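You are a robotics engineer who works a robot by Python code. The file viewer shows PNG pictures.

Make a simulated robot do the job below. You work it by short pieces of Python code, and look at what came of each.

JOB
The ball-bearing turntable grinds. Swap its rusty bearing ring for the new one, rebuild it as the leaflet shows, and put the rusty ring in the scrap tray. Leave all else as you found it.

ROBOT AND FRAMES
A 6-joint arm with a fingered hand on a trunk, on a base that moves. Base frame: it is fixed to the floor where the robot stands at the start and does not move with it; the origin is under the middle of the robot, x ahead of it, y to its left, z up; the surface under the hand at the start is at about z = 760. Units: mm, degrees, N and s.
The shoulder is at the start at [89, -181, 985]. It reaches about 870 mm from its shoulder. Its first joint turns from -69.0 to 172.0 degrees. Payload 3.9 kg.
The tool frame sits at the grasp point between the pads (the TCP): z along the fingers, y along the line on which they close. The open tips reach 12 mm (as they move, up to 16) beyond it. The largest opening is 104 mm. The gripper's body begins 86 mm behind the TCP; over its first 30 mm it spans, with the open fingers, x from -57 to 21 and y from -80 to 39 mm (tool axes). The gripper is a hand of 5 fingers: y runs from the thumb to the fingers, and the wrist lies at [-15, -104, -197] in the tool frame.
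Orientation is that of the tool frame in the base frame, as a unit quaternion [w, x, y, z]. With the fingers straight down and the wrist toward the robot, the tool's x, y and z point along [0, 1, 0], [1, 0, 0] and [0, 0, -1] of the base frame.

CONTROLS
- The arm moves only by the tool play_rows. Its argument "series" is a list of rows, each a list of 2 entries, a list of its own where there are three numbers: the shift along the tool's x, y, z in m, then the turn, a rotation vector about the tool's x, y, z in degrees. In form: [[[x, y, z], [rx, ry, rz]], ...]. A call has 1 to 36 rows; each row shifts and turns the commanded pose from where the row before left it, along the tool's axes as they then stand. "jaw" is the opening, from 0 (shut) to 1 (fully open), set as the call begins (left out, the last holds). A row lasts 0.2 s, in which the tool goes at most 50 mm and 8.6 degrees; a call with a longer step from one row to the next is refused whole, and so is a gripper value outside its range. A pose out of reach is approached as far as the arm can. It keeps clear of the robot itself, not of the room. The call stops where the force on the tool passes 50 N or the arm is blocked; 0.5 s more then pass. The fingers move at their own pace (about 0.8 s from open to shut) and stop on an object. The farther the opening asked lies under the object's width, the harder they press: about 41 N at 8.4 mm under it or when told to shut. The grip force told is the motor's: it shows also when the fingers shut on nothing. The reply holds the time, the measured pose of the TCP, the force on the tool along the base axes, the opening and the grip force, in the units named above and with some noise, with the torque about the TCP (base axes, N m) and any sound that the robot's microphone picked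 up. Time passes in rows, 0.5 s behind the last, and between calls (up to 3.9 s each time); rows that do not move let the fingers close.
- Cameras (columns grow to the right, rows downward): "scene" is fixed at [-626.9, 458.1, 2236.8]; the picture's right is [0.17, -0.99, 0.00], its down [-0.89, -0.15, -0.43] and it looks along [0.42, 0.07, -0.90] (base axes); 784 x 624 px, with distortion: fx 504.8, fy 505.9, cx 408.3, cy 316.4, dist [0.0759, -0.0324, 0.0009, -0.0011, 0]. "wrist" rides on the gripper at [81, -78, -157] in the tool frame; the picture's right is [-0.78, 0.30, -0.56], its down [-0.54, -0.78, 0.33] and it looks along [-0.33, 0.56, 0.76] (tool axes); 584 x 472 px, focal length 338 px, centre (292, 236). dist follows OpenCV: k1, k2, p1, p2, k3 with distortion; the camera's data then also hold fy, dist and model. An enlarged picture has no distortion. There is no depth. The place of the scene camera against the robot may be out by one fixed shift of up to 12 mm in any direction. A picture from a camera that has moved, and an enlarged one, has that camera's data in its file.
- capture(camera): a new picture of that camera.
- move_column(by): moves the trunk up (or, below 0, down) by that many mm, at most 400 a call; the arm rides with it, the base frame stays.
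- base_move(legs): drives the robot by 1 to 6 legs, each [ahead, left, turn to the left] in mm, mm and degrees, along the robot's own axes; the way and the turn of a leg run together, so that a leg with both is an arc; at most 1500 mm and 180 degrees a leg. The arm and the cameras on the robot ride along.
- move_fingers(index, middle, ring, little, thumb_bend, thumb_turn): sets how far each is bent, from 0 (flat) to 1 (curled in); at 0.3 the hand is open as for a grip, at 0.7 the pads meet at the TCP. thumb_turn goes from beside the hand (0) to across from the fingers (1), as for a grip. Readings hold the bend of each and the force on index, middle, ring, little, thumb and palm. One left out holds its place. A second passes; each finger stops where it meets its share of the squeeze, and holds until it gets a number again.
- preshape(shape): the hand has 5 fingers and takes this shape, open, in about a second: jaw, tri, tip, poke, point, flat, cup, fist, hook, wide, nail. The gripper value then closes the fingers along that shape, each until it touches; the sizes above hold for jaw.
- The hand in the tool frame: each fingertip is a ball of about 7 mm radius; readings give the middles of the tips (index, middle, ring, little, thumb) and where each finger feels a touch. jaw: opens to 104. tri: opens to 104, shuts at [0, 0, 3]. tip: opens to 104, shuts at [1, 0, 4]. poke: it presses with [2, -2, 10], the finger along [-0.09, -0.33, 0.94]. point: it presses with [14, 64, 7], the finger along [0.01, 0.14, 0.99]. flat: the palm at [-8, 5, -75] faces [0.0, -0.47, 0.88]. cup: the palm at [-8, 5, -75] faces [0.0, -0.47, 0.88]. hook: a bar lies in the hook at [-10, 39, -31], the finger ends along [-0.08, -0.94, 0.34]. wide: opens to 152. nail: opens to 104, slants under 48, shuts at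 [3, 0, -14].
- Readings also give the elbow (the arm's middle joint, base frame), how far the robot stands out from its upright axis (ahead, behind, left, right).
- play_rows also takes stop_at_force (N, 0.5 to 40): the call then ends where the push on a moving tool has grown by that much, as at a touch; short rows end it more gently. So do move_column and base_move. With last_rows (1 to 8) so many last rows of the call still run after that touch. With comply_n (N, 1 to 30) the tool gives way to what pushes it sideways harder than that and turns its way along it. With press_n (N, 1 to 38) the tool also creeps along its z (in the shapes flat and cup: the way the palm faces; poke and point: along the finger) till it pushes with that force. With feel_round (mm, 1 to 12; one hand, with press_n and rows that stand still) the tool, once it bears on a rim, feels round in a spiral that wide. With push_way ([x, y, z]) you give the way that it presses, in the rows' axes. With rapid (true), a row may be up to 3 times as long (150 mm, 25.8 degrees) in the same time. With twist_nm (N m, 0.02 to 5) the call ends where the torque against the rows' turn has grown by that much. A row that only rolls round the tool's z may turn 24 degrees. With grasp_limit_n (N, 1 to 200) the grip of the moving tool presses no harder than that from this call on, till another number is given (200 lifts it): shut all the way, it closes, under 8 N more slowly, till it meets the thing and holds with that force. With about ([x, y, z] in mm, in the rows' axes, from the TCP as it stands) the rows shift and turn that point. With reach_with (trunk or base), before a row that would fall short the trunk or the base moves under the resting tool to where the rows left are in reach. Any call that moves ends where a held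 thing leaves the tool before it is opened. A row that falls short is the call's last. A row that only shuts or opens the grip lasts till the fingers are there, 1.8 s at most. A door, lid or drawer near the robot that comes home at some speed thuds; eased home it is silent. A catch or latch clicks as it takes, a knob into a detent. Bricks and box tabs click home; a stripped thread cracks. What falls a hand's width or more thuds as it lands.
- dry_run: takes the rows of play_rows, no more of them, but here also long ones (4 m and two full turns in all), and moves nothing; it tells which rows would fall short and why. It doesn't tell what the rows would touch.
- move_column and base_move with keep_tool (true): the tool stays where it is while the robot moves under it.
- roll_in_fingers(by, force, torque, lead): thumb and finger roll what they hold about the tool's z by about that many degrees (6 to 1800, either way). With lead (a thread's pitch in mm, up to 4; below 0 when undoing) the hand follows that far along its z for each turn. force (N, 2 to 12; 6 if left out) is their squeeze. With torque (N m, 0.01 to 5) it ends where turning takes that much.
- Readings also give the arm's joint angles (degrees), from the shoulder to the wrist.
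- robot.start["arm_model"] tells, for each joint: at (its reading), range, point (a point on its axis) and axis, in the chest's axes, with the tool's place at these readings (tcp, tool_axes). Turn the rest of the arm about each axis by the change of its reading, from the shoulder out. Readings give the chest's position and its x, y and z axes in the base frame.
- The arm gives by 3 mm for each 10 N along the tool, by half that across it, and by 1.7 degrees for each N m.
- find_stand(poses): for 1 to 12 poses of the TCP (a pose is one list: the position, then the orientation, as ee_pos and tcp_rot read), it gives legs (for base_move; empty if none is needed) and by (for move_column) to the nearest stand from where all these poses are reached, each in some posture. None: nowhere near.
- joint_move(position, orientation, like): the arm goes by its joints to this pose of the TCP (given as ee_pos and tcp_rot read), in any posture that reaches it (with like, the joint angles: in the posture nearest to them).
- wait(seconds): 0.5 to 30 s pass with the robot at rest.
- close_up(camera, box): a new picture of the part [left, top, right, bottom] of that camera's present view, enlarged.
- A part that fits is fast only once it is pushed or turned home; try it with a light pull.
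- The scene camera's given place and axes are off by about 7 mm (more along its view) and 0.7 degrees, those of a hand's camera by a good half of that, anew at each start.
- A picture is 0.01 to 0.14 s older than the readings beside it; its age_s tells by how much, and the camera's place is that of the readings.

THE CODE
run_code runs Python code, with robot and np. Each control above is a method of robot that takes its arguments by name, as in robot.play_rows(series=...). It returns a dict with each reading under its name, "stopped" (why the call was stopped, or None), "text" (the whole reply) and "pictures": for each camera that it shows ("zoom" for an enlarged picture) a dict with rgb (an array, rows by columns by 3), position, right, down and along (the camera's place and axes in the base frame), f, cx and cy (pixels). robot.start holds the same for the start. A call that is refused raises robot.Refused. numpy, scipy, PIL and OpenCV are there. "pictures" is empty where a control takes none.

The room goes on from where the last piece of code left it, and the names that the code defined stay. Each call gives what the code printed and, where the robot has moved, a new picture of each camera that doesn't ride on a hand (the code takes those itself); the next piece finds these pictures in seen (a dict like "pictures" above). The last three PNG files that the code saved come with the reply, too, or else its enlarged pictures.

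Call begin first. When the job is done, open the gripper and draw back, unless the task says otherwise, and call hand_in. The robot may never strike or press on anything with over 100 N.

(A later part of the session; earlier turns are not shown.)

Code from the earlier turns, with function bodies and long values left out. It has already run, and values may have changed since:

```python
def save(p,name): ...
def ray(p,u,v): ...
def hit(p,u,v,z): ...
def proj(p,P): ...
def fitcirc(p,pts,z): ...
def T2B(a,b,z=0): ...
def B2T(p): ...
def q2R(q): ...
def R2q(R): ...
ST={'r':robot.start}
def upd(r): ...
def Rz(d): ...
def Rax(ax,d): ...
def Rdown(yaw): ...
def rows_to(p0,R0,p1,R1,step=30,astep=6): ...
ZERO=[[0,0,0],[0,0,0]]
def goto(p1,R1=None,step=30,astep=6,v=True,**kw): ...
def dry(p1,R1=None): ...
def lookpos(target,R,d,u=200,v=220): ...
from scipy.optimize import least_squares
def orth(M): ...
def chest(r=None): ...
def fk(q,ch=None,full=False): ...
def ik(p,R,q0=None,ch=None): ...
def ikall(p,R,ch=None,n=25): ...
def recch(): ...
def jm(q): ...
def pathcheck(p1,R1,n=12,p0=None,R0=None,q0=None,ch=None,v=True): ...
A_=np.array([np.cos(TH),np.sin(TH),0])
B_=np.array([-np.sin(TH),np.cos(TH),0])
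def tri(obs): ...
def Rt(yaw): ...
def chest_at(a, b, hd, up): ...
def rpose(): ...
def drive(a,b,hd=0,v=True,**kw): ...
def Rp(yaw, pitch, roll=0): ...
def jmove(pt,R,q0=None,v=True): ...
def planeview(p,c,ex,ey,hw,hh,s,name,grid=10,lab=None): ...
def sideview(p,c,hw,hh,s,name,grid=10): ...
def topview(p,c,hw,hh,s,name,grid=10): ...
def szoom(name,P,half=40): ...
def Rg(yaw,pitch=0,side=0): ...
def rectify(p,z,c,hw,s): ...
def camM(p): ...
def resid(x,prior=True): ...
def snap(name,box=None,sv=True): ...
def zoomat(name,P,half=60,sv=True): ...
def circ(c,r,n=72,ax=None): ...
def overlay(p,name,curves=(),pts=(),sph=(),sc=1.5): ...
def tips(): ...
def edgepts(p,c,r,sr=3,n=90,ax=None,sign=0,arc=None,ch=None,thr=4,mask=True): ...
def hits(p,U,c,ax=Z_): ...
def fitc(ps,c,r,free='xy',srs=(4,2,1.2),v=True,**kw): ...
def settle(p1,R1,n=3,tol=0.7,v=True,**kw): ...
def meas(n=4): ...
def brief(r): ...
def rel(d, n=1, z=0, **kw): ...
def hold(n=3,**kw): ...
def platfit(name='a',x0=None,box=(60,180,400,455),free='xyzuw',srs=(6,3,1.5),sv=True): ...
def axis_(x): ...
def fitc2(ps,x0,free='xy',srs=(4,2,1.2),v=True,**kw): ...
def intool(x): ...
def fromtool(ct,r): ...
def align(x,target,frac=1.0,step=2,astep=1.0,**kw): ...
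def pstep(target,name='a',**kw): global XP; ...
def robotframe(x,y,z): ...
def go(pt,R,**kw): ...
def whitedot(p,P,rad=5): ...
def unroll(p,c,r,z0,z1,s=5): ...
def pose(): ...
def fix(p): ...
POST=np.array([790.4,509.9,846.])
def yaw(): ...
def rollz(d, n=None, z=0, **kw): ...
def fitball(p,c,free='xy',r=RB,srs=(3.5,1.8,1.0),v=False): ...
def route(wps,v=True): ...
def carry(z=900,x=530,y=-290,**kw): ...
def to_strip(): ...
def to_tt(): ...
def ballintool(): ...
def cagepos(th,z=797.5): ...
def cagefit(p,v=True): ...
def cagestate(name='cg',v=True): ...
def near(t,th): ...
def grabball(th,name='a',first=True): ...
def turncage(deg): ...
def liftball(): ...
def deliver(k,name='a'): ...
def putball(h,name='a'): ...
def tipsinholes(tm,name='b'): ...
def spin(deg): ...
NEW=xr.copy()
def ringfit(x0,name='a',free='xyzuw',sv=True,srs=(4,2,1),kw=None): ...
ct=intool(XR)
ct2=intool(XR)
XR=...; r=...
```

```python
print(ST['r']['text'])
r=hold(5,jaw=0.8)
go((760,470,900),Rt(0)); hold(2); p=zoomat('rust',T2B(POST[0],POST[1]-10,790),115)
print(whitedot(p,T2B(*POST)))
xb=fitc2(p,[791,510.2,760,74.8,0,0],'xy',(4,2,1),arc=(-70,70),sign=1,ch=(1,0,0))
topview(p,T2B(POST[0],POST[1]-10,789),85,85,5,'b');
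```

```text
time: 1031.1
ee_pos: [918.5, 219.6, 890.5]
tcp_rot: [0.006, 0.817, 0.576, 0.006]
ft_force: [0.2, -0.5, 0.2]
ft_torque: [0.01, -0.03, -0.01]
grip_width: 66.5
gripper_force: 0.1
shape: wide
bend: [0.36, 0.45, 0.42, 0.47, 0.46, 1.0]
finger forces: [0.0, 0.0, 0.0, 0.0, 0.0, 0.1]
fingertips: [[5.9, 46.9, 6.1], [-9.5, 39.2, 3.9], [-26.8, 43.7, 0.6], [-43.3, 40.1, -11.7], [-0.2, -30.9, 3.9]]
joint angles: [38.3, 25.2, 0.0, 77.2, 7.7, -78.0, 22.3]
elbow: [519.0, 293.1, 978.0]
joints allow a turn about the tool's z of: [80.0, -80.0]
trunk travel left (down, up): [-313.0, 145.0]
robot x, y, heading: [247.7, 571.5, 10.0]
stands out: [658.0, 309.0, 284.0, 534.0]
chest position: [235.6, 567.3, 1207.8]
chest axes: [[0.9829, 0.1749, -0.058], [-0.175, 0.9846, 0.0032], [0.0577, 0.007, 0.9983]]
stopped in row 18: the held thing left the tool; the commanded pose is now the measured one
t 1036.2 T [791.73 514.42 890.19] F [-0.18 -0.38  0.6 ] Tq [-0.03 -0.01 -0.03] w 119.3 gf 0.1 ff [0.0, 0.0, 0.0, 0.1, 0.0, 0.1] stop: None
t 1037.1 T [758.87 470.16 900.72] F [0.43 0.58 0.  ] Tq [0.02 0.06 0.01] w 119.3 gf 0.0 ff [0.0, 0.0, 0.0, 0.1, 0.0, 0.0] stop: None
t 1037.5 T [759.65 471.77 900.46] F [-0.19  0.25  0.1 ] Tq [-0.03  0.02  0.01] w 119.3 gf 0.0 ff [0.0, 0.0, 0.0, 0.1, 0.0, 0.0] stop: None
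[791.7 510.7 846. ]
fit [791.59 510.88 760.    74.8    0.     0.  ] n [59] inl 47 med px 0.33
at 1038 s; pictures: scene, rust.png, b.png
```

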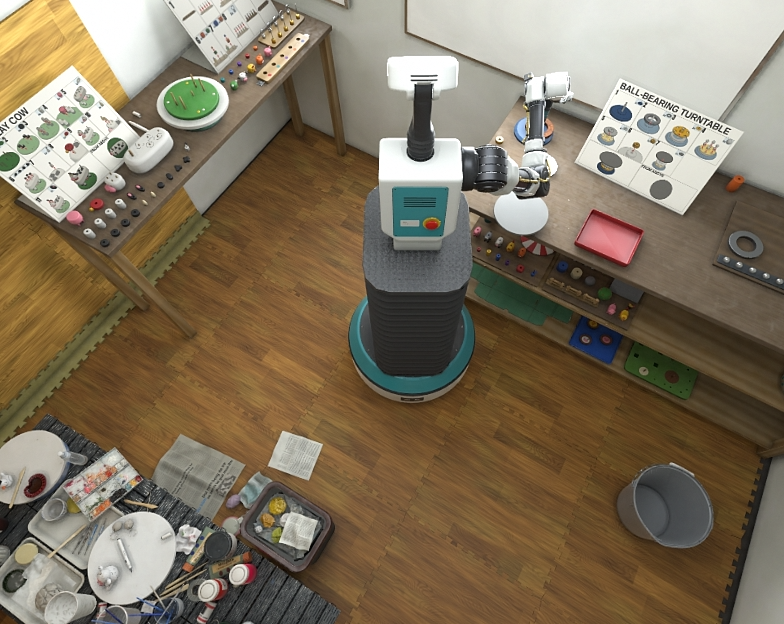

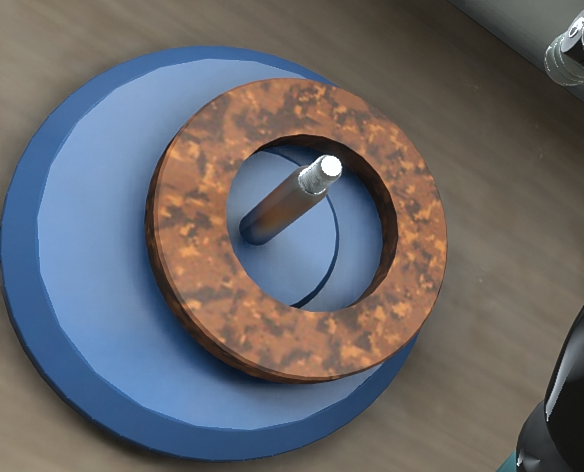

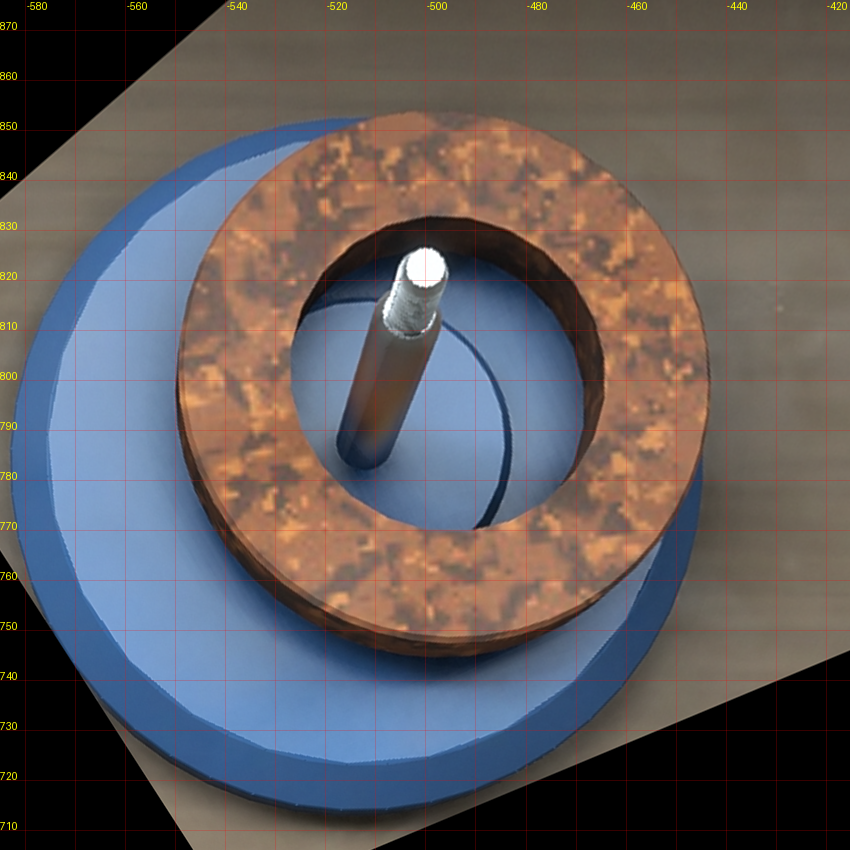

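```python
POST[:2]=(791.5,510.5)
def ringfit(x0,name='a',free='xyzuw',sv=True,srs=(4,2,1),half=135,thr=5):
    x=np.array(x0,float); p=zoomat('x',T2B(*x[:3]),half,False); idx=[{'x':0,'y':1,'z':2,'r':3,'u':4,'w':5}[k] for k in free]
    for sr in srs:
        ax=axis_(x); c=T2B(*x[:3])
        E=[(edgepts(p,c,31.7,sr,ax=ax,thr=thr,n=90),31.7,0),(edgepts(p,c-ax*1.0,53.85,sr,ax=ax,thr=thr,n=120),53.85,1.0)]
        def f(y):
            xx=x.copy(); xx[idx]=y; a_=axis_(xx); out=[]
            for U,rr,dz in E:
                cc=T2B(*xx[:3])-a_*dz; H=hits(p,U,cc,a_)-cc; H=H/np.linalg.norm(H,axis=1)[:,None]; Q=cc+H*rr
                u0=proj(p,Q); T=proj(p,Q+np.cross(a_,H)*.2)-u0; T/=np.linalg.norm(T,axis=1)[:,None]
                out.append((U-u0)[:,0]*T[:,1]-(U-u0)[:,1]*T[:,0])
            return np.concatenate(out)
        s_=least_squares(f,x[idx],loss='soft_l1',f_scale=1.0); s_=least_squares(f,s_.x,loss='cauchy',f_scale=0.5); x[idx]=s_.x
    print('ring',x,'inl',int((np.abs(s_.fun)<1).sum()),'/',len(s_.fun))
    if sv: overlay(p,name,[circ(T2B(*x[:3]),31.7,60,axis_(x)),circ(T2B(*x[:3])-axis_(x),53.85,90,axis_(x))])
    return x
XR=ringfit([801.3,495.7,789,53.85,0,0])
off=XR[:2]-POST[:2]; yw=np.degrees(np.arctan2(off[1],off[0])); print(off,yw)
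r=upd(robot.preshape(shape='tri')); r=hold(4,jaw=0.29,grasp_limit_n=25); print(r['fingertips'])
G=XR[:2]+42.4*off/np.linalg.norm(off); print(G)
go((*G,890),Rt(yw),v=False); go((*G,815),Rt(yw),step=6,stop_at_force=3); hold(2)
XR=ringfit(XR,'b'); print(intool(XR))
```

```text
ring [801.05 495.68 789.47  53.85   1.28  -3.45] inl 190 / 208
[  9.55 -14.82] -57.208834880158534
t 1040.7 T [759.54 472.39 900.67] F [ 0.03 -0.09  0.5 ] Tq [-0.02 -0.02  0.  ] w 29.6 gf 0.0 ff [0.0, 0.0, 0.0, 0.0, 0.0, 0.0] stop: None
[[7.9, 22.1, 4.3], [-9.0, 21.7, 4.1], [-24.8, -6.9, -55.8], [-37.0, -8.4, -61.4], [0.4, -23.1, 3.5]]
[824.01 460.03]
t 1046.9 T [825.65 463.2  814.11] F [ 0.   0.  -0.2] Tq [ 0.   -0.01  0.01] w 29.6 gf 0.2 ff [0.0, 0.0, 0.0, 0.1, 0.0, 0.0] stop: None
  !! off by [ 2.61  2.44 -0.89] 0.3 | ["joints allow a turn about the tool's z of: [0.0, -100.0]", 'trunk travel left (down, up): [-313.0, 145.0]']
t 1048.2 T [825.29 460.87 814.72] F [ 0.26 -0.12 -0.8 ] Tq [ 0.   -0.01 -0.04] w 29.6 gf 0.2 ff [0.0, 0.1, 0.0, 0.0, 0.1, 0.1] stop: None
ring [800.57 495.05 789.4   53.85   1.6   -3.51] inl 147 / 175
(array([ -2.5 , -42.12,  25.29]), array([-0.  ,  0.07, -1.  ]))
at 1048 s; pictures: scene, a.png, b.png
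```

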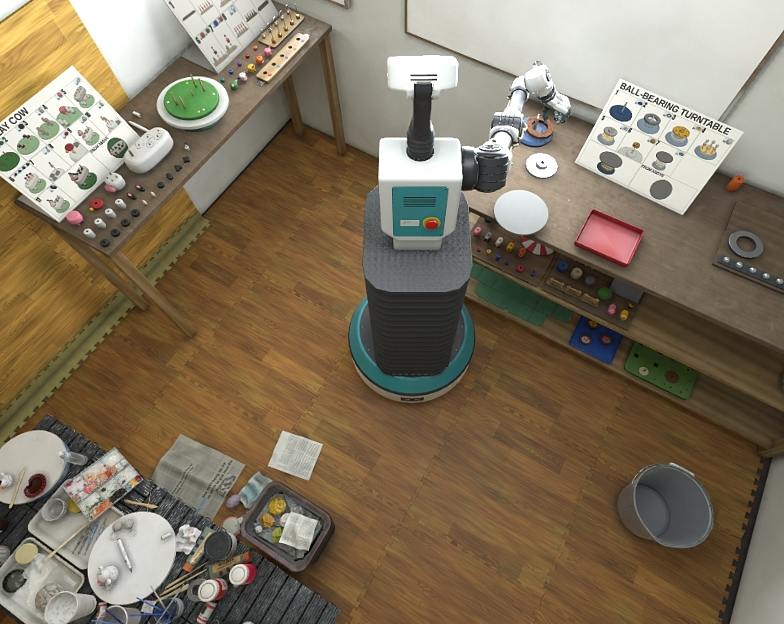

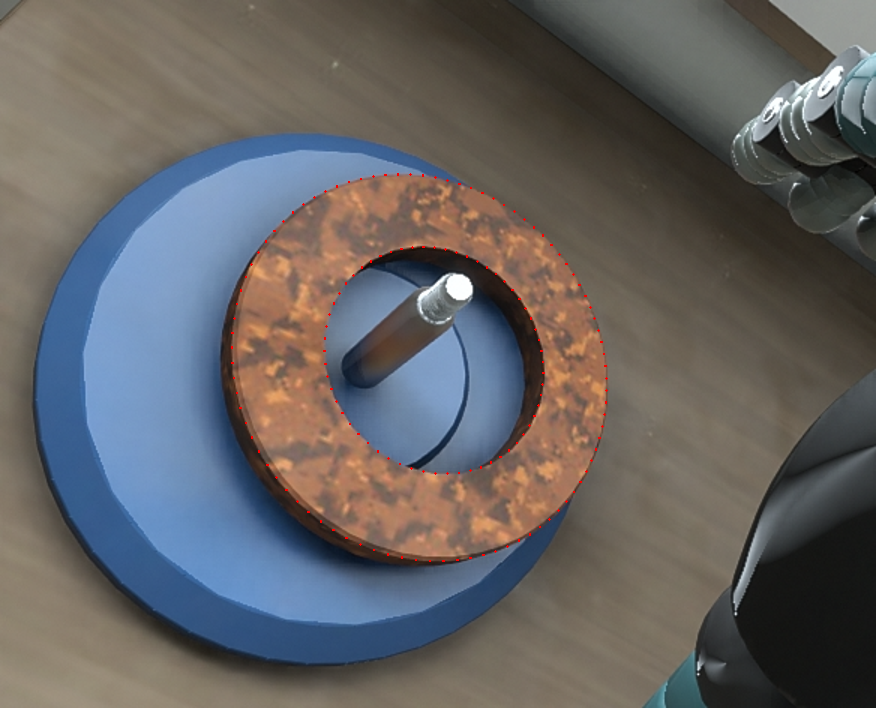

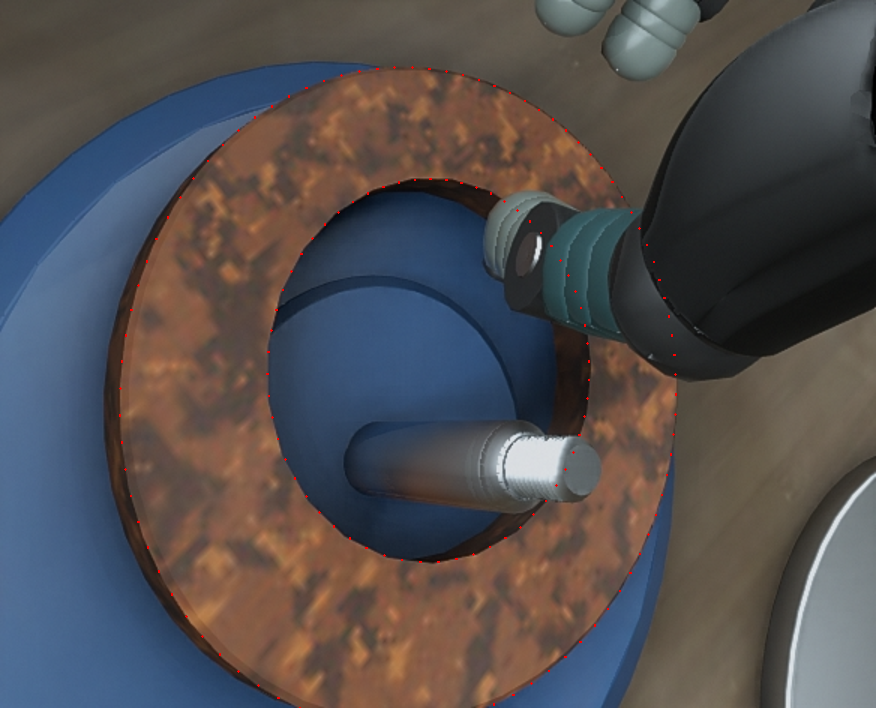

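```python
def relt(d,n=1,z=0,**kw):
    r=upd(robot.play_rows(series=[[(np.array(d)/1000/n).tolist(),[0,0,0]]]*n+[ZERO]*z,**kw)); brief(r); return r
r=relt((-1.8,1.2,18),6,1,stop_at_force=3)
r=relt((0,0,12),20,0,stop_at_force=2.5); print(r.get('touch'))
r=hold(6,jaw=0.0,grasp_limit_n=24); print(r.get('touch'),r['fingertips'],r.get('mean force'))
XR=ringfit(XR,'a'); ct=intool(XR); print(ct)
r=rel((0,0,9),6,3,stop_at_force=12); print(r.get('mean force'),r.get('touch'))
XR=ringfit(fromtool(ct,53.85),'b',srs=(6,3,1.5,1)); ct=intool(XR); print(ct[0],ct[1]*57.3)
for k in range(3):
    r=upd(robot.wait(seconds=6)); XR=ringfit(XR,'b'); ct=intool(XR); print(ct[0],ct[1]*57.3,r.get('touch'),r['ft_force'])
```

```text
t 1049.8 T [824.2  458.47 796.78] F [0.44 0.26 0.4 ] Tq [0.   0.   0.03] w 29.6 gf 0.0 ff [0.1, 0.1, 0.1, 0.0, 0.0, 0.0] stop: None
t 1054.6 T [821.67 457.66 788.28] F [0.5  0.39 1.  ] Tq [ 0.02 -0.    0.02] w 30.5 gf 0.1 ff [0.1, 0.0, 0.0, 0.0, 0.1, 0.1] stop: stopped in row 20: the force on the tool changed by as much as was asked; the commanded pose now lies on the row's line, as far along as the tool got
None
t 1056.6 T [821.84 458.02 788.09] F [ 0.54 -0.02 -0.4 ] Tq [-0.03 -0.04  0.  ] w 14.7 gf 23.8 ff [11.1, 10.7, 0.0, 0.1, 22.0, 0.0] stop: None
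[[6.5, 10.1, 3.2], [-9.0, 9.8, 3.4], None, None, [0.1, -10.5, 3.0]] [[7.2, 15.1, 4.5], [-9.9, 13.6, 2.6], [-25.6, -5.9, -64.3], [-36.4, -7.2, -69.2], [0.3, -14.6, 2.8]] [-0.04, 0.21, 0.11]
ring [800.78 494.01 789.84  53.85   1.75  -3.22] inl 126 / 148
(array([  1.88, -41.66,  -1.61]), array([-0.  ,  0.06, -1.  ]))
t 1058.6 T [821.4  457.06 796.3 ] F [-0.3   0.85 -2.1 ] Tq [-0.08 -0.05 -0.02] w 14.7 gf 24.1 ff [10.4, 11.5, 0.1, 0.0, 21.8, 0.0] stop: None
[-0.23, -0.12, -1.61] [[6.9, 9.7, 3.6], [-9.2, 10.0, 3.8], None, None, [-1.3, -9.6, 3.3]]
ring [799.67 493.29 795.27  53.85   1.38   0.6 ] inl 128 / 155
[  1.34 -42.23   0.76] [  1.54   0.61 -57.28]
ring [796.99 492.12 794.82  53.85   0.57   0.95] inl 127 / 151
[ -1.66 -42.81   1.12] [  1.07  -0.1  -57.29] [[7.8, 8.5, 2.6], [-8.6, 10.3, 2.9], None, None, [-1.0, -10.1, 2.8]] [0.2, 0.2, -1.8]
ring [798.75 493.62 794.53  53.85  -0.28   0.46] inl 131 / 155
[  0.69 -43.12   1.42] [  0.09  -0.14 -57.3 ] [[7.9, 8.8, 2.8], [-8.1, 9.2, 4.1], None, None, [0.5, -10.6, 3.1]] [-0.2, 0.5, -1.9]
ring [798.5  493.42 794.49  53.85  -0.94   0.17] inl 129 / 152
[  0.37 -43.08   1.46] [ -0.63  -0.26 -57.3 ] [[9.1, 9.1, 3.2], [-8.2, 8.8, 3.8], None, None, [-0.1, -11.2, 2.8]] [0.1, -0.6, -1.0]
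at 1077 s; pictures: scene, a.png, b.png
```

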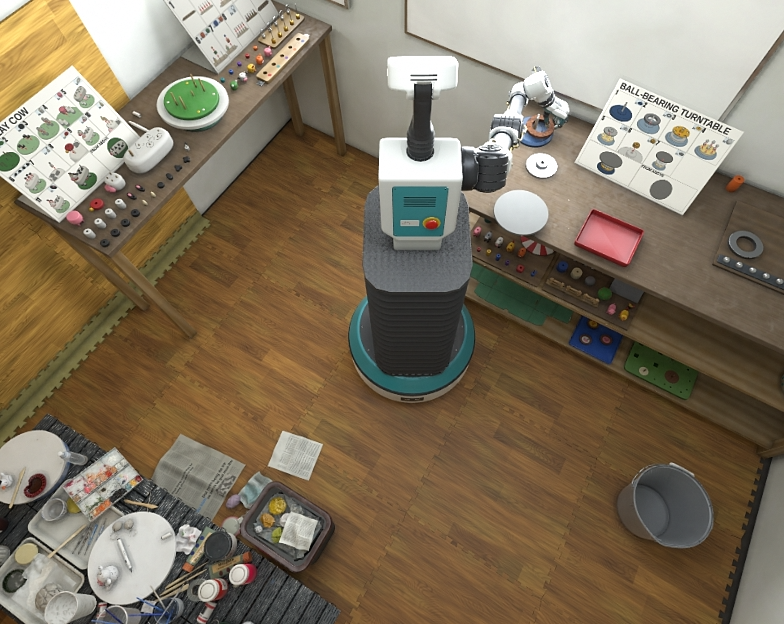

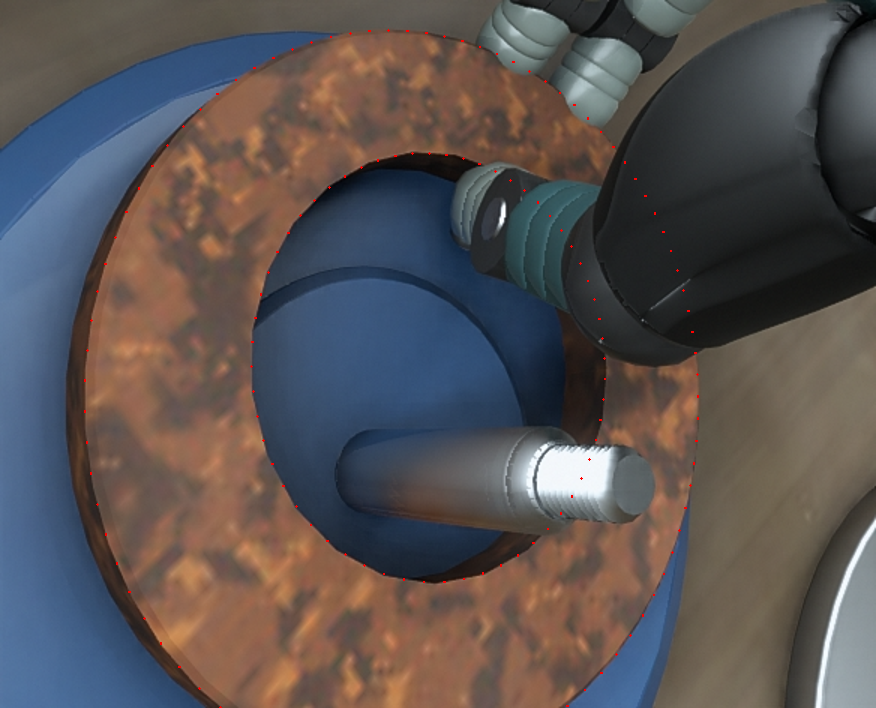

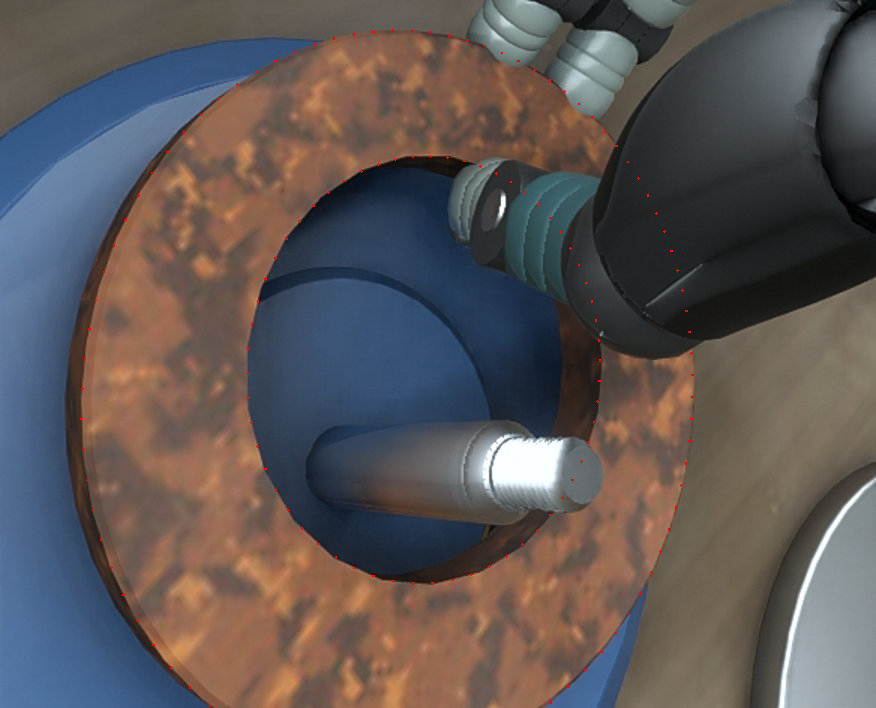

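```python
r=relt((0,-3,-75),19,1,stop_at_force=4)
if r['stopped']: raise RuntimeError
XR=ringfit(fromtool(ct,53.85),'a'); ct=intool(XR); print(ct[0],ct[1]*57.3)
go((700,540,872),Rt(-10),step=15,astep=3)
go(B2T(robotframe(530,-260,860)),Rt(rpose()[2]-5),step=15,astep=3)
XR=ringfit(fromtool(ct,53.85),'a'); ct=intool(XR); print(ct[0],ct[1]*57.3)
route([(-10,620,rpose()[2]),(-10,330,0)])
XR=ringfit(fromtool(ct,53.85),'a'); ct=intool(XR); print(ct[0],ct[1]*57.3,B2T(pose()[0]))
p=snap('tray'); topview(p,T2B(470,100,764),170,130,3,'b');
```

```text
t 1080.9 T [819.07 460.   870.49] F [ 0.46 -0.69 -1.9 ] Tq [-0.09 -0.05  0.  ] w 14.1 gf 23.9 ff [12.5, 12.3, 0.0, 0.0, 23.3, 0.1] stop: None
ring [800.68 498.81 869.03  53.85   0.65   0.59] inl 133 / 166
[  5.68 -42.59   1.15] [  1.06   0.3  -57.29]
t 1085.3 T [700.47 542.36 873.28] F [-0.58  0.43 -1.9 ] Tq [-0.05 -0.05  0.02] w 13.5 gf 23.8 ff [10.3, 13.4, 0.0, 0.1, 23.2, 0.0] stop: None
t 1088.2 T [630.69 655.85 859.95] F [-0.12 -0.26 -1.7 ] Tq [ 0.04 -0.08  0.02] w 13.0 gf 24.0 ff [10.1, 11.3, 0.0, 0.1, 21.7, 0.1] stop: None
ring [591.96 638.3  851.61  53.85  -7.29  -4.39] inl 52 / 112
[  0.1  -42.55   8.25] [ -0.64  -8.28 -56.7 ]
robot [ -9.21 330.24   0.3 ] stop None t 1093.0 w 13.5 [10.7, 11.4, 0.0, 0.0, 22.5, 0.1]
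ring [478.13  71.47 858.77  53.85  -0.99   0.76] inl 110 / 147
[  1.42 -42.69   1.8 ] [  1.03  -0.97 -57.28] [520.55  66.49 860.62]
at 1093 s; pictures: scene, a.png, tray.png, b.png
```

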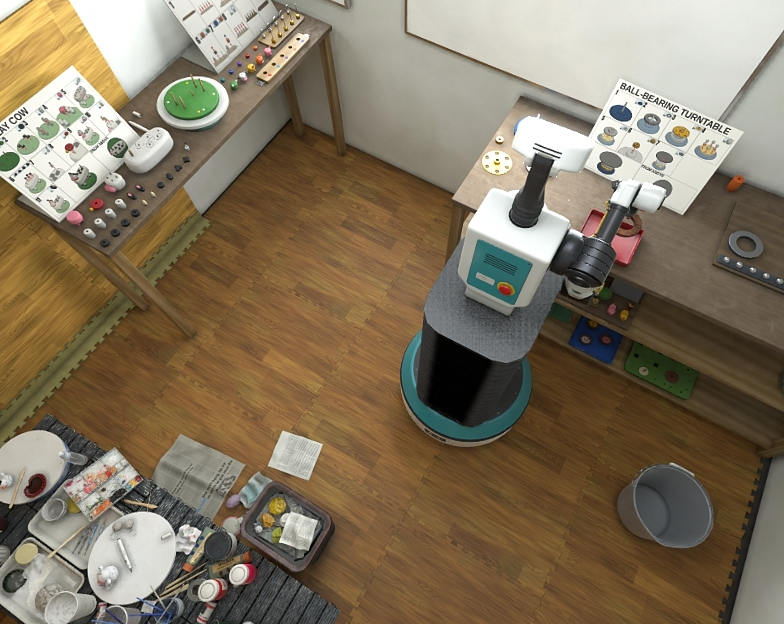

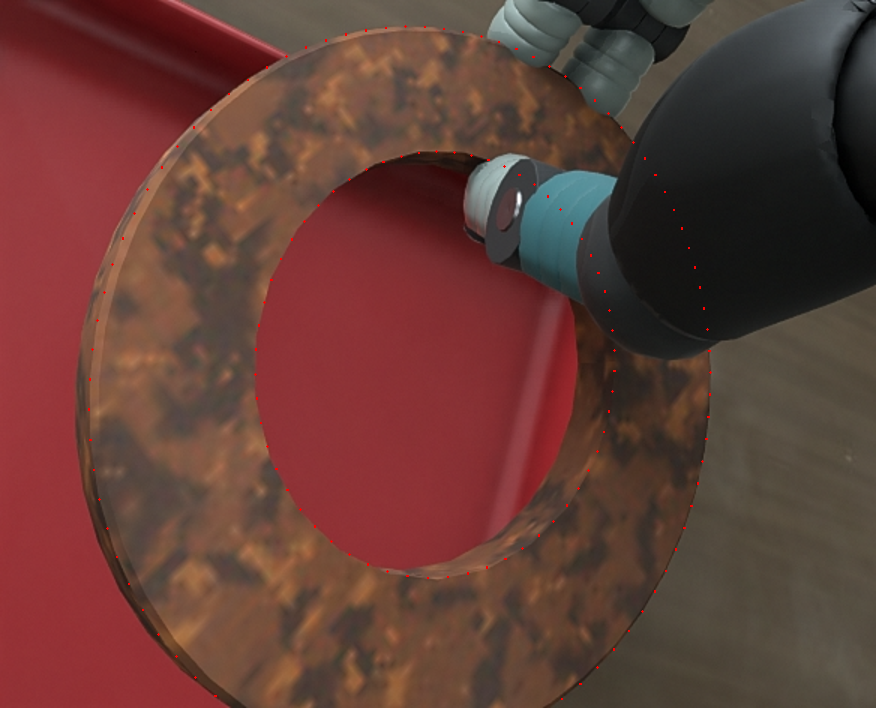

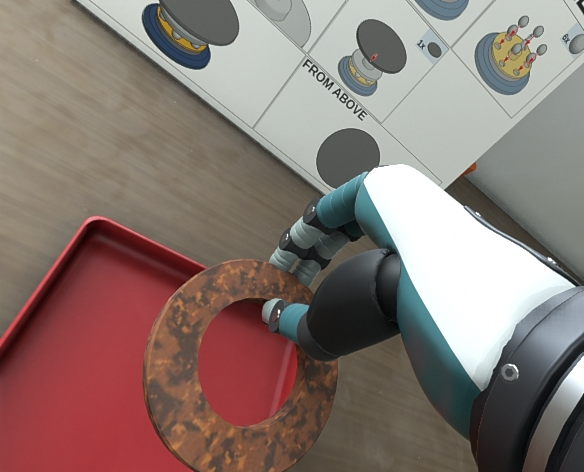

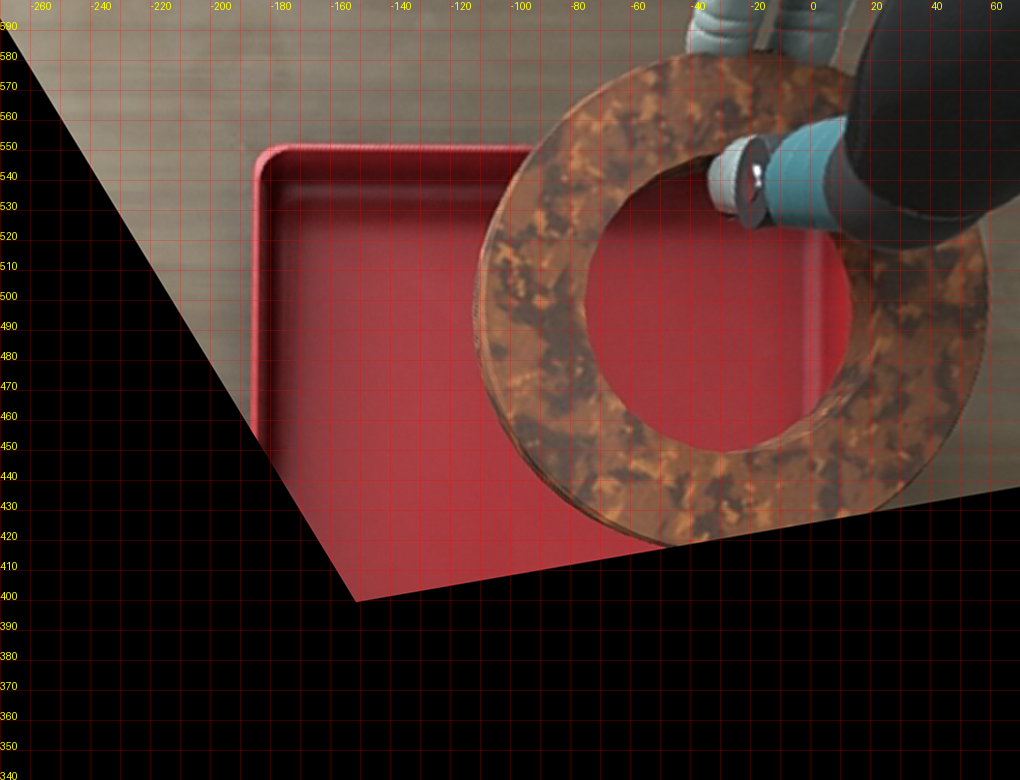

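```python
R=Rt(-45); c=np.array([452,98.]); P1=T2B(*c)-R@np.array([ct[0][0],ct[0][1],0])
go((P1@A_,P1@B_,850),R,step=15,astep=4); go((P1@A_,P1@B_,805),R,step=8,stop_at_force=3); p=snap('a'); print(ST['r']['joint angles'],B2T(ST['r']['elbow']))
szoom('b',T2B(455,90,790),50)
r=rel((0,0,-18),6,0,stop_at_force=2.5)
if not r['stopped']: r=rel((0,0,-16),20,0,stop_at_force=2)
p=snap('c')
```

```text
t 1095.6 T [481.77  67.91 849.11] F [-0.74  0.59 -2.1 ] Tq [-0.04 -0.06  0.  ] w 13.4 gf 24.6 ff [10.1, 12.4, 0.0, 0.0, 22.8, 0.0] stop: None
t 1097.9 T [479.97  64.6  803.83] F [-0.39  0.5  -1.1 ] Tq [-0.06 -0.05  0.03] w 13.4 gf 24.1 ff [10.2, 11.5, 0.0, 0.0, 21.9, 0.0] stop: None
[15.5, -7.2, 0.0, 100.2, -32.8, -84.5, 40.4] [114.69 189.77 892.8 ]
t 1099.5 T [480.38  65.25 786.87] F [-0.36  0.72 -2.1 ] Tq [-0.06 -0.07  0.01] w 13.4 gf 23.6 ff [10.3, 11.6, 0.0, 0.0, 21.9, 0.0] stop: None
t 1103.7 T [480.94  65.09 779.02] F [-0.26  0.12 -1.5 ] Tq [-0.04 -0.01  0.  ] w 13.4 gf 23.8 ff [10.2, 11.4, 0.1, 0.0, 22.0, 0.1] stop: None
at 1104 s; pictures: scene, a.png, b.png, c.png
```

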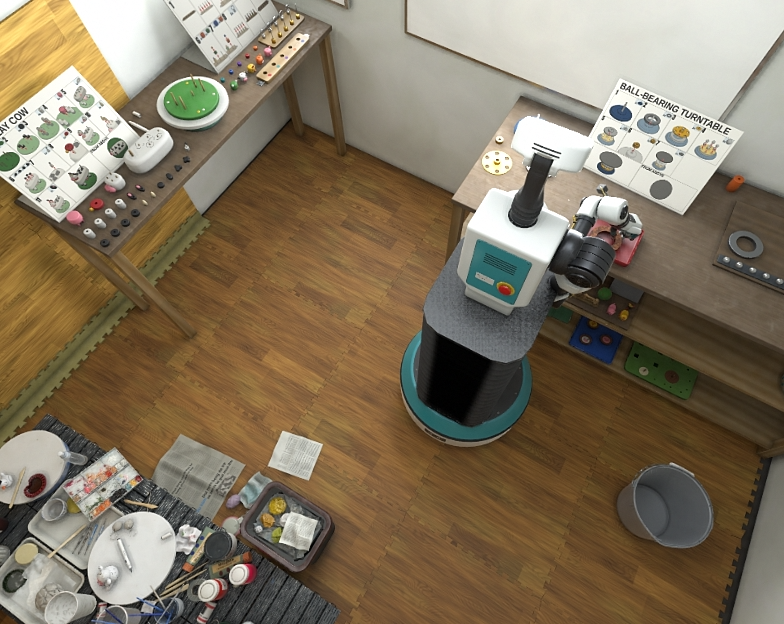

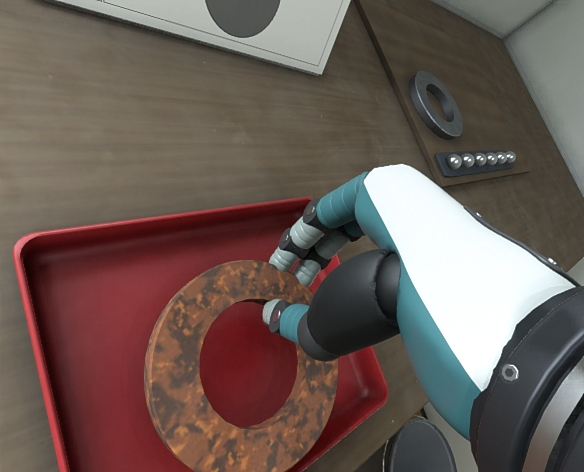

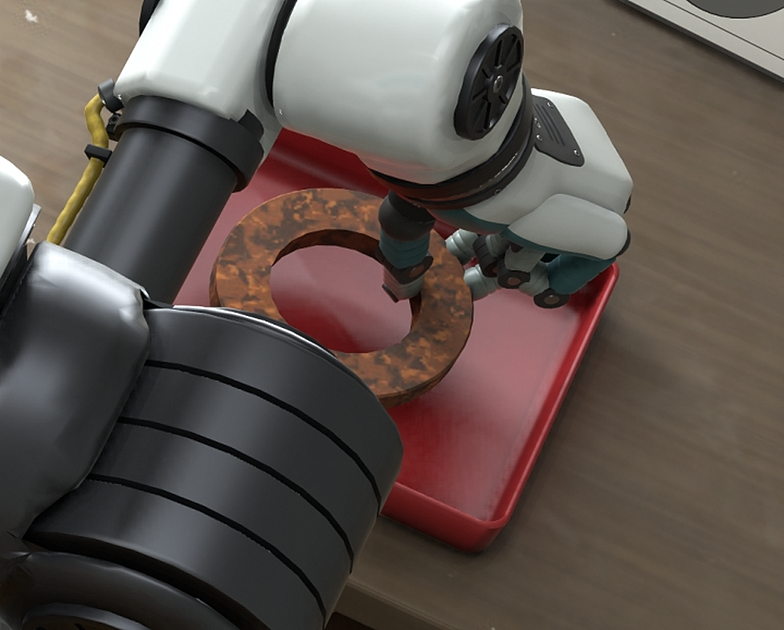

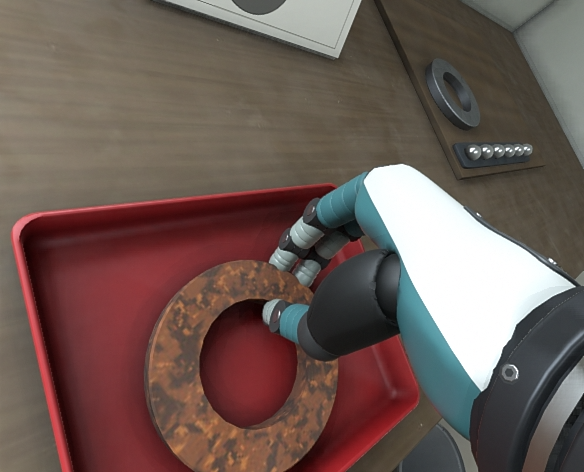

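```python
print(ST['r']['text'][-300:])
for k in range(5):
    r=rel((0,0,-1),1,3); print(r.get('mean force'))
    if r['mean force'][2]>-0.6: break
r=hold(5,jaw=0.3); r=rel((0,0,60),10,1,stop_at_force=3)
go((480,40,900),Rt(-20)); p=snap('a')
```

```text
turn about the tool's z of: [70.0, 0.0]
trunk travel left (down, up): [-312.0, 145.0]
robot x, y, heading: [102.2, 314.2, -19.2]
stands out: [533.0, 313.0, 290.0, 324.0]
chest position: [87.2, 314.8, 1207.3]
chest axes: [[0.9425, -0.329, -0.0581], [0.3296, 0.9441, 0.0019], [0.0543, -0.021, 0.9983]]
t 1104.6 T [481.82  65.57 777.09] F [ 0.69  0.14 -0.8 ] Tq [-0.03 -0.01  0.02] w 13.4 gf 24.3 ff [10.2, 11.5, 0.0, 0.0, 22.0, 0.0] stop: None
[-0.25, 0.18, -1.83]
t 1105.5 T [481.82  65.56 777.1 ] F [-0.15 -0.48 -1.6 ] Tq [-0.03 -0.03 -0.04] w 13.4 gf 24.2 ff [10.3, 11.6, 0.0, 0.0, 22.0, 0.0] stop: None
[-0.05, 0.15, -1.88]
t 1106.5 T [481.88  65.59 777.09] F [-0.87  0.65 -2.2 ] Tq [-0.06 -0.05  0.01] w 13.4 gf 24.0 ff [10.0, 13.0, 0.1, 0.1, 22.5, 0.0] stop: None
[-0.04, 0.32, -1.7]
t 1107.4 T [481.84  65.6  777.18] F [ 1.1  0.5 -2. ] Tq [-0.04 -0.04 -0.02] w 13.0 gf 24.4 ff [9.9, 14.4, 0.0, 0.0, 23.3, 0.0] stop: None
[0.04, 0.27, -1.5]
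t 1108.3 T [481.8   65.59 777.17] F [ 0.2  -0.57 -0.6 ] Tq [ 0.01 -0.03  0.02] w 12.6 gf 24.5 ff [9.8, 12.9, 0.0, 0.1, 22.0, 0.1] stop: None
[-0.06, -0.17, -1.67]
t 1110.1 T [480.74  65.32 776.88] F [ 0.42 -0.28 -0.2 ] Tq [ 0.03 -0.01  0.02] w 31.4 gf 0.1 ff [0.0, 0.1, 0.0, 0.0, 0.1, 0.0] stop: None
t 1112.9 T [482.3   66.31 837.39] F [-0.23  0.66  0.7 ] Tq [ 0.02 -0.02 -0.03] w 31.4 gf 0.1 ff [0.0, 0.1, 0.0, 0.0, 0.0, 0.0] stop: None
t 1114.4 T [478.78  38.95 900.63] F [ 0.1  -0.28 -0.4 ] Tq [ 0.02  0.01 -0.01] w 31.5 gf 0.1 ff [0.0, 0.0, 0.0, 0.0, 0.1, 0.0] stop: None
at 1114 s; pictures: scene, a.png
```

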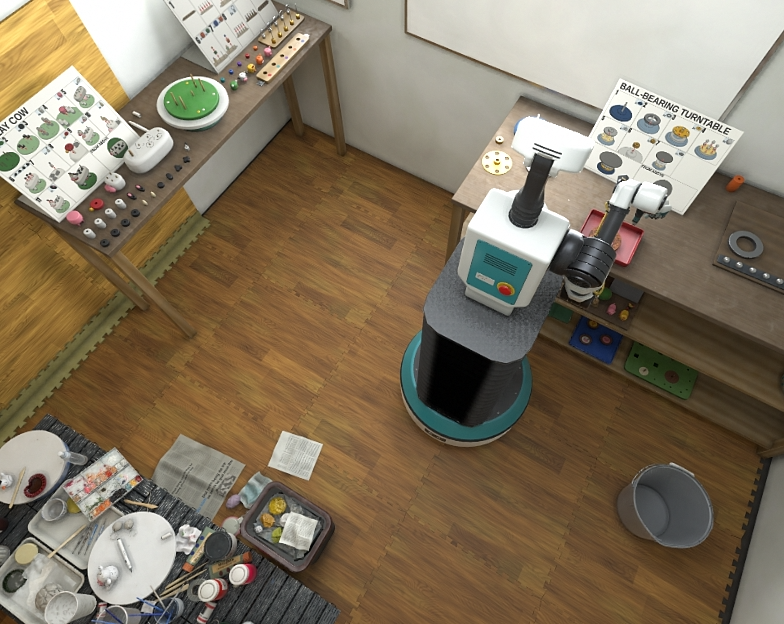

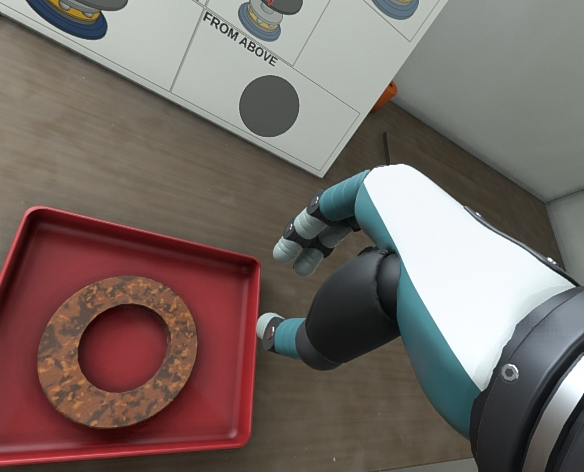

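```python
carry(); route([(-10,60,0),(35,0,0)])
G=NEW[:2]+np.array([42.4,0])
go((*G,880),Rt(0),v=False); go((*G,805),Rt(0),step=6,stop_at_force=3); hold(2); print(ST['r']['joint angles'])
XR=ringfit([NEW[0],NEW[1],779,53.85,0,0],'a',thr=3); print(intool(XR),ST['r']['fingertips'])
```

```text
robot [34.68 -6.76  0.4 ] stop None t 1119.0 w 31.5 [0.0, 0.0, 0.0, 0.1, 0.0, 0.1]
t 1124.1 T [ 696.55 -318.85  801.75] F [ 0.36 -0.4  -0.1 ] Tq [-0.03  0.01 -0.02] w 31.5 gf 0.0 ff [0.0, 0.0, 0.1, 0.0, 0.0, 0.1] stop: None
  !! off by [-0.86 -0.65 -3.25] 0.3 | ["joints allow a turn about the tool's z of: [80.0, -40.0]", 'trunk travel left (down, up): [-312.0, 145.0]']
t 1124.5 T [ 696.53 -319.05  801.92] F [-0.12 -0.26 -0.5 ] Tq [-0.02  0.02  0.  ] w 31.5 gf 0.0 ff [0.0, 0.0, 0.0, 0.0, 0.0, 0.1] stop: None
[43.0, 10.2, 0.0, 61.3, 10.7, -64.4, -5.0]
ring [ 655.21 -318.07  778.92   53.85    0.2     0.03] inl 147 / 174
(array([  1.12, -41.31,  23.02]), array([-0.,  0., -1.])) [[7.8, 22.1, 4.3], [-7.6, 22.5, 4.9], [-25.5, -7.0, -55.1], [-36.1, -7.9, -61.7], [0.0, -23.8, 2.2]]
at 1125 s; pictures: scene, a.png
```

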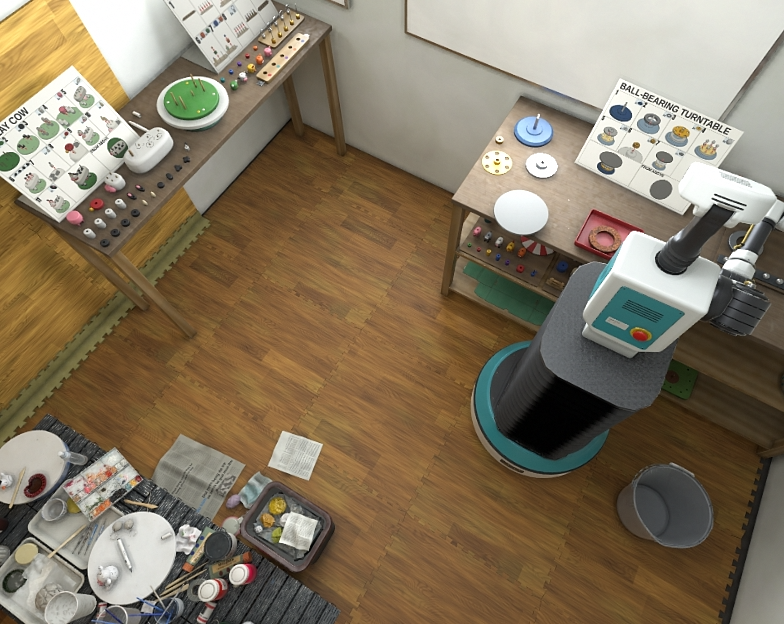

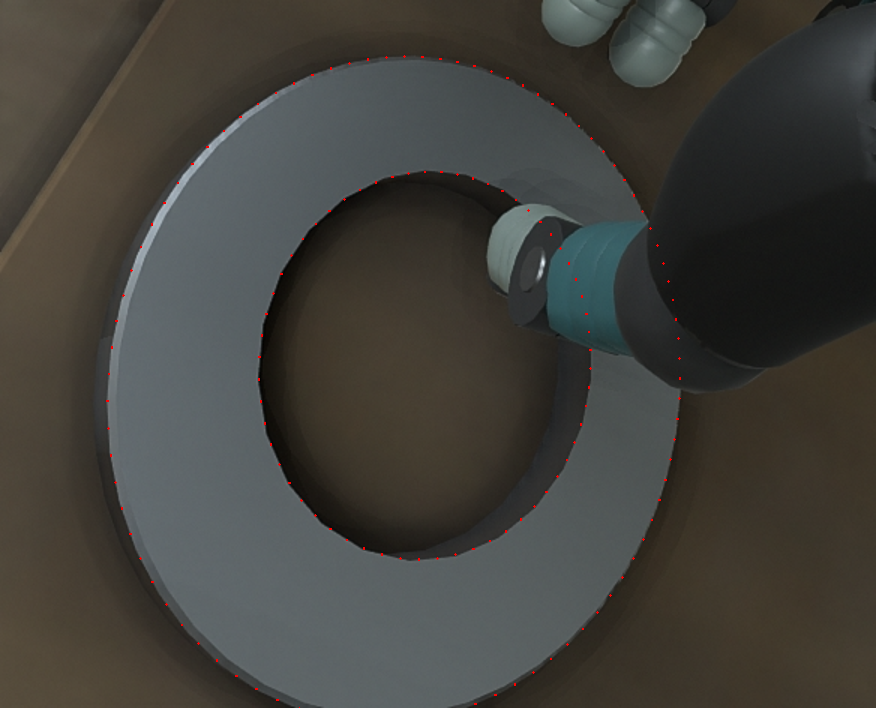

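```python
r=upd(robot.play_rows(series=[[[0.0005,0.0005,0.003],[0,0,0]]]*3)); 
P,R=pose(); R2=Rax(B_,-2)@R; goto(P,R2)
r=rel((0,0,-15),20,0,stop_at_force=2.5); print(r.get('touch'),[B2T(t).round(1) for t in tips()[[0,1,4]]])
r=hold(6,jaw=0.0,grasp_limit_n=24); print(r.get('touch'),r['fingertips'],r.get('mean force'))
XR=ringfit(XR,'a',thr=3); ct=intool(XR); print(ct)
r=rel((0,0,9),6,3,stop_at_force=12); print(r.get('mean force'),r.get('touch'))
XR=ringfit(fromtool(ct,53.85),'b',srs=(6,3,1.5,1),thr=3); ct=intool(XR); print(ct[0],ct[1]*57.3)
for k in range(2):
    r=upd(robot.wait(seconds=5)); XR=ringfit(XR,'b',thr=3); ct=intool(XR); print(ct[0],ct[1]*57.3,r.get('touch'),r['ft_force'])
```

```text
t 1125.9 T [ 697.5  -316.96  794.4 ] F [-0.43  0.91 -0.2 ] Tq [-0.01 -0.03  0.01] w 31.5 gf 0.0 ff [0.0, 0.0, 0.1, 0.0, 0.0, 0.0] stop: None
t 1130.4 T [ 698.85 -317.15  782.42] F [-0.81 -0.4   0.5 ] Tq [-0.02  0.06  0.  ] w 31.7 gf 0.1 ff [0.1, 0.1, 0.1, 0.0, 2.1, 0.1] stop: None
[None, None, None, None, [3.8, -26.5, 11.6]] [array([ 721.1, -309.3,  778.9]), array([ 721.5, -324.7,  778.4]), array([ 675.2, -317.2,  779.3])]
t 1132.5 T [ 698.7  -316.97  781.91] F [-1.71  0.03  2.8 ] Tq [ 0.03  0.07 -0.04] w 13.9 gf 24.3 ff [10.5, 11.1, 0.0, 0.0, 24.1, 0.1] stop: None
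[[8.3, 8.2, 3.5], [-8.1, 8.6, 3.3], None, None, [-0.7, -11.9, 4.7]] [[9.1, 13.3, 3.0], [-9.9, 14.0, 4.5], [-24.7, -5.7, -64.2], [-36.9, -6.6, -68.8], [-0.6, -14.4, 2.8]] [-1.21, 0.23, 2.41]
ring [ 656.   -317.24  780.1    53.85    0.07    0.03] inl 141 / 160
(array([ -0.22, -42.74,   0.22]), array([-0.  ,  0.04, -1.  ]))
t 1134.6 T [ 699.75 -316.8   789.31] F [ 0.3   0.64 -2.1 ] Tq [ 0.01 -0.04  0.  ] w 13.9 gf 24.1 ff [10.6, 10.7, 0.0, 0.0, 21.9, 0.0] stop: None
[0.1, 0.0, -1.85] [[6.6, 8.7, 3.1], [-7.8, 9.0, 3.0], None, None, [-0.5, -9.8, 3.1]]
ring [ 656.8  -316.01  784.91   53.85   -3.21    1.01] inl 139 / 160
[  0.82 -43.09   2.6 ] [  0.9   -0.82 -57.29]
ring [ 656.2  -317.05  784.31   53.85   -3.9    -1.28] inl 143 / 160
[ -0.13 -43.75   3.18] [ -1.37  -1.5  -57.26] [[5.3, 9.1, 2.5], [-6.1, 8.8, 3.9], None, None, [-0.5, -11.1, 3.3]] [0.1, 0.1, -1.6]
ring [ 656.42 -317.43  784.29   53.85   -3.89   -1.64] inl 144 / 160
[ -0.51 -43.53   3.21] [ -1.73  -1.49 -57.25] [[7.5, 8.8, 2.7], [-6.5, 9.3, 4.3], None, None, [0.4, -11.4, 2.8]] [-0.5, 0.7, -1.9]
at 1145 s; pictures: scene, a.png, b.png
```

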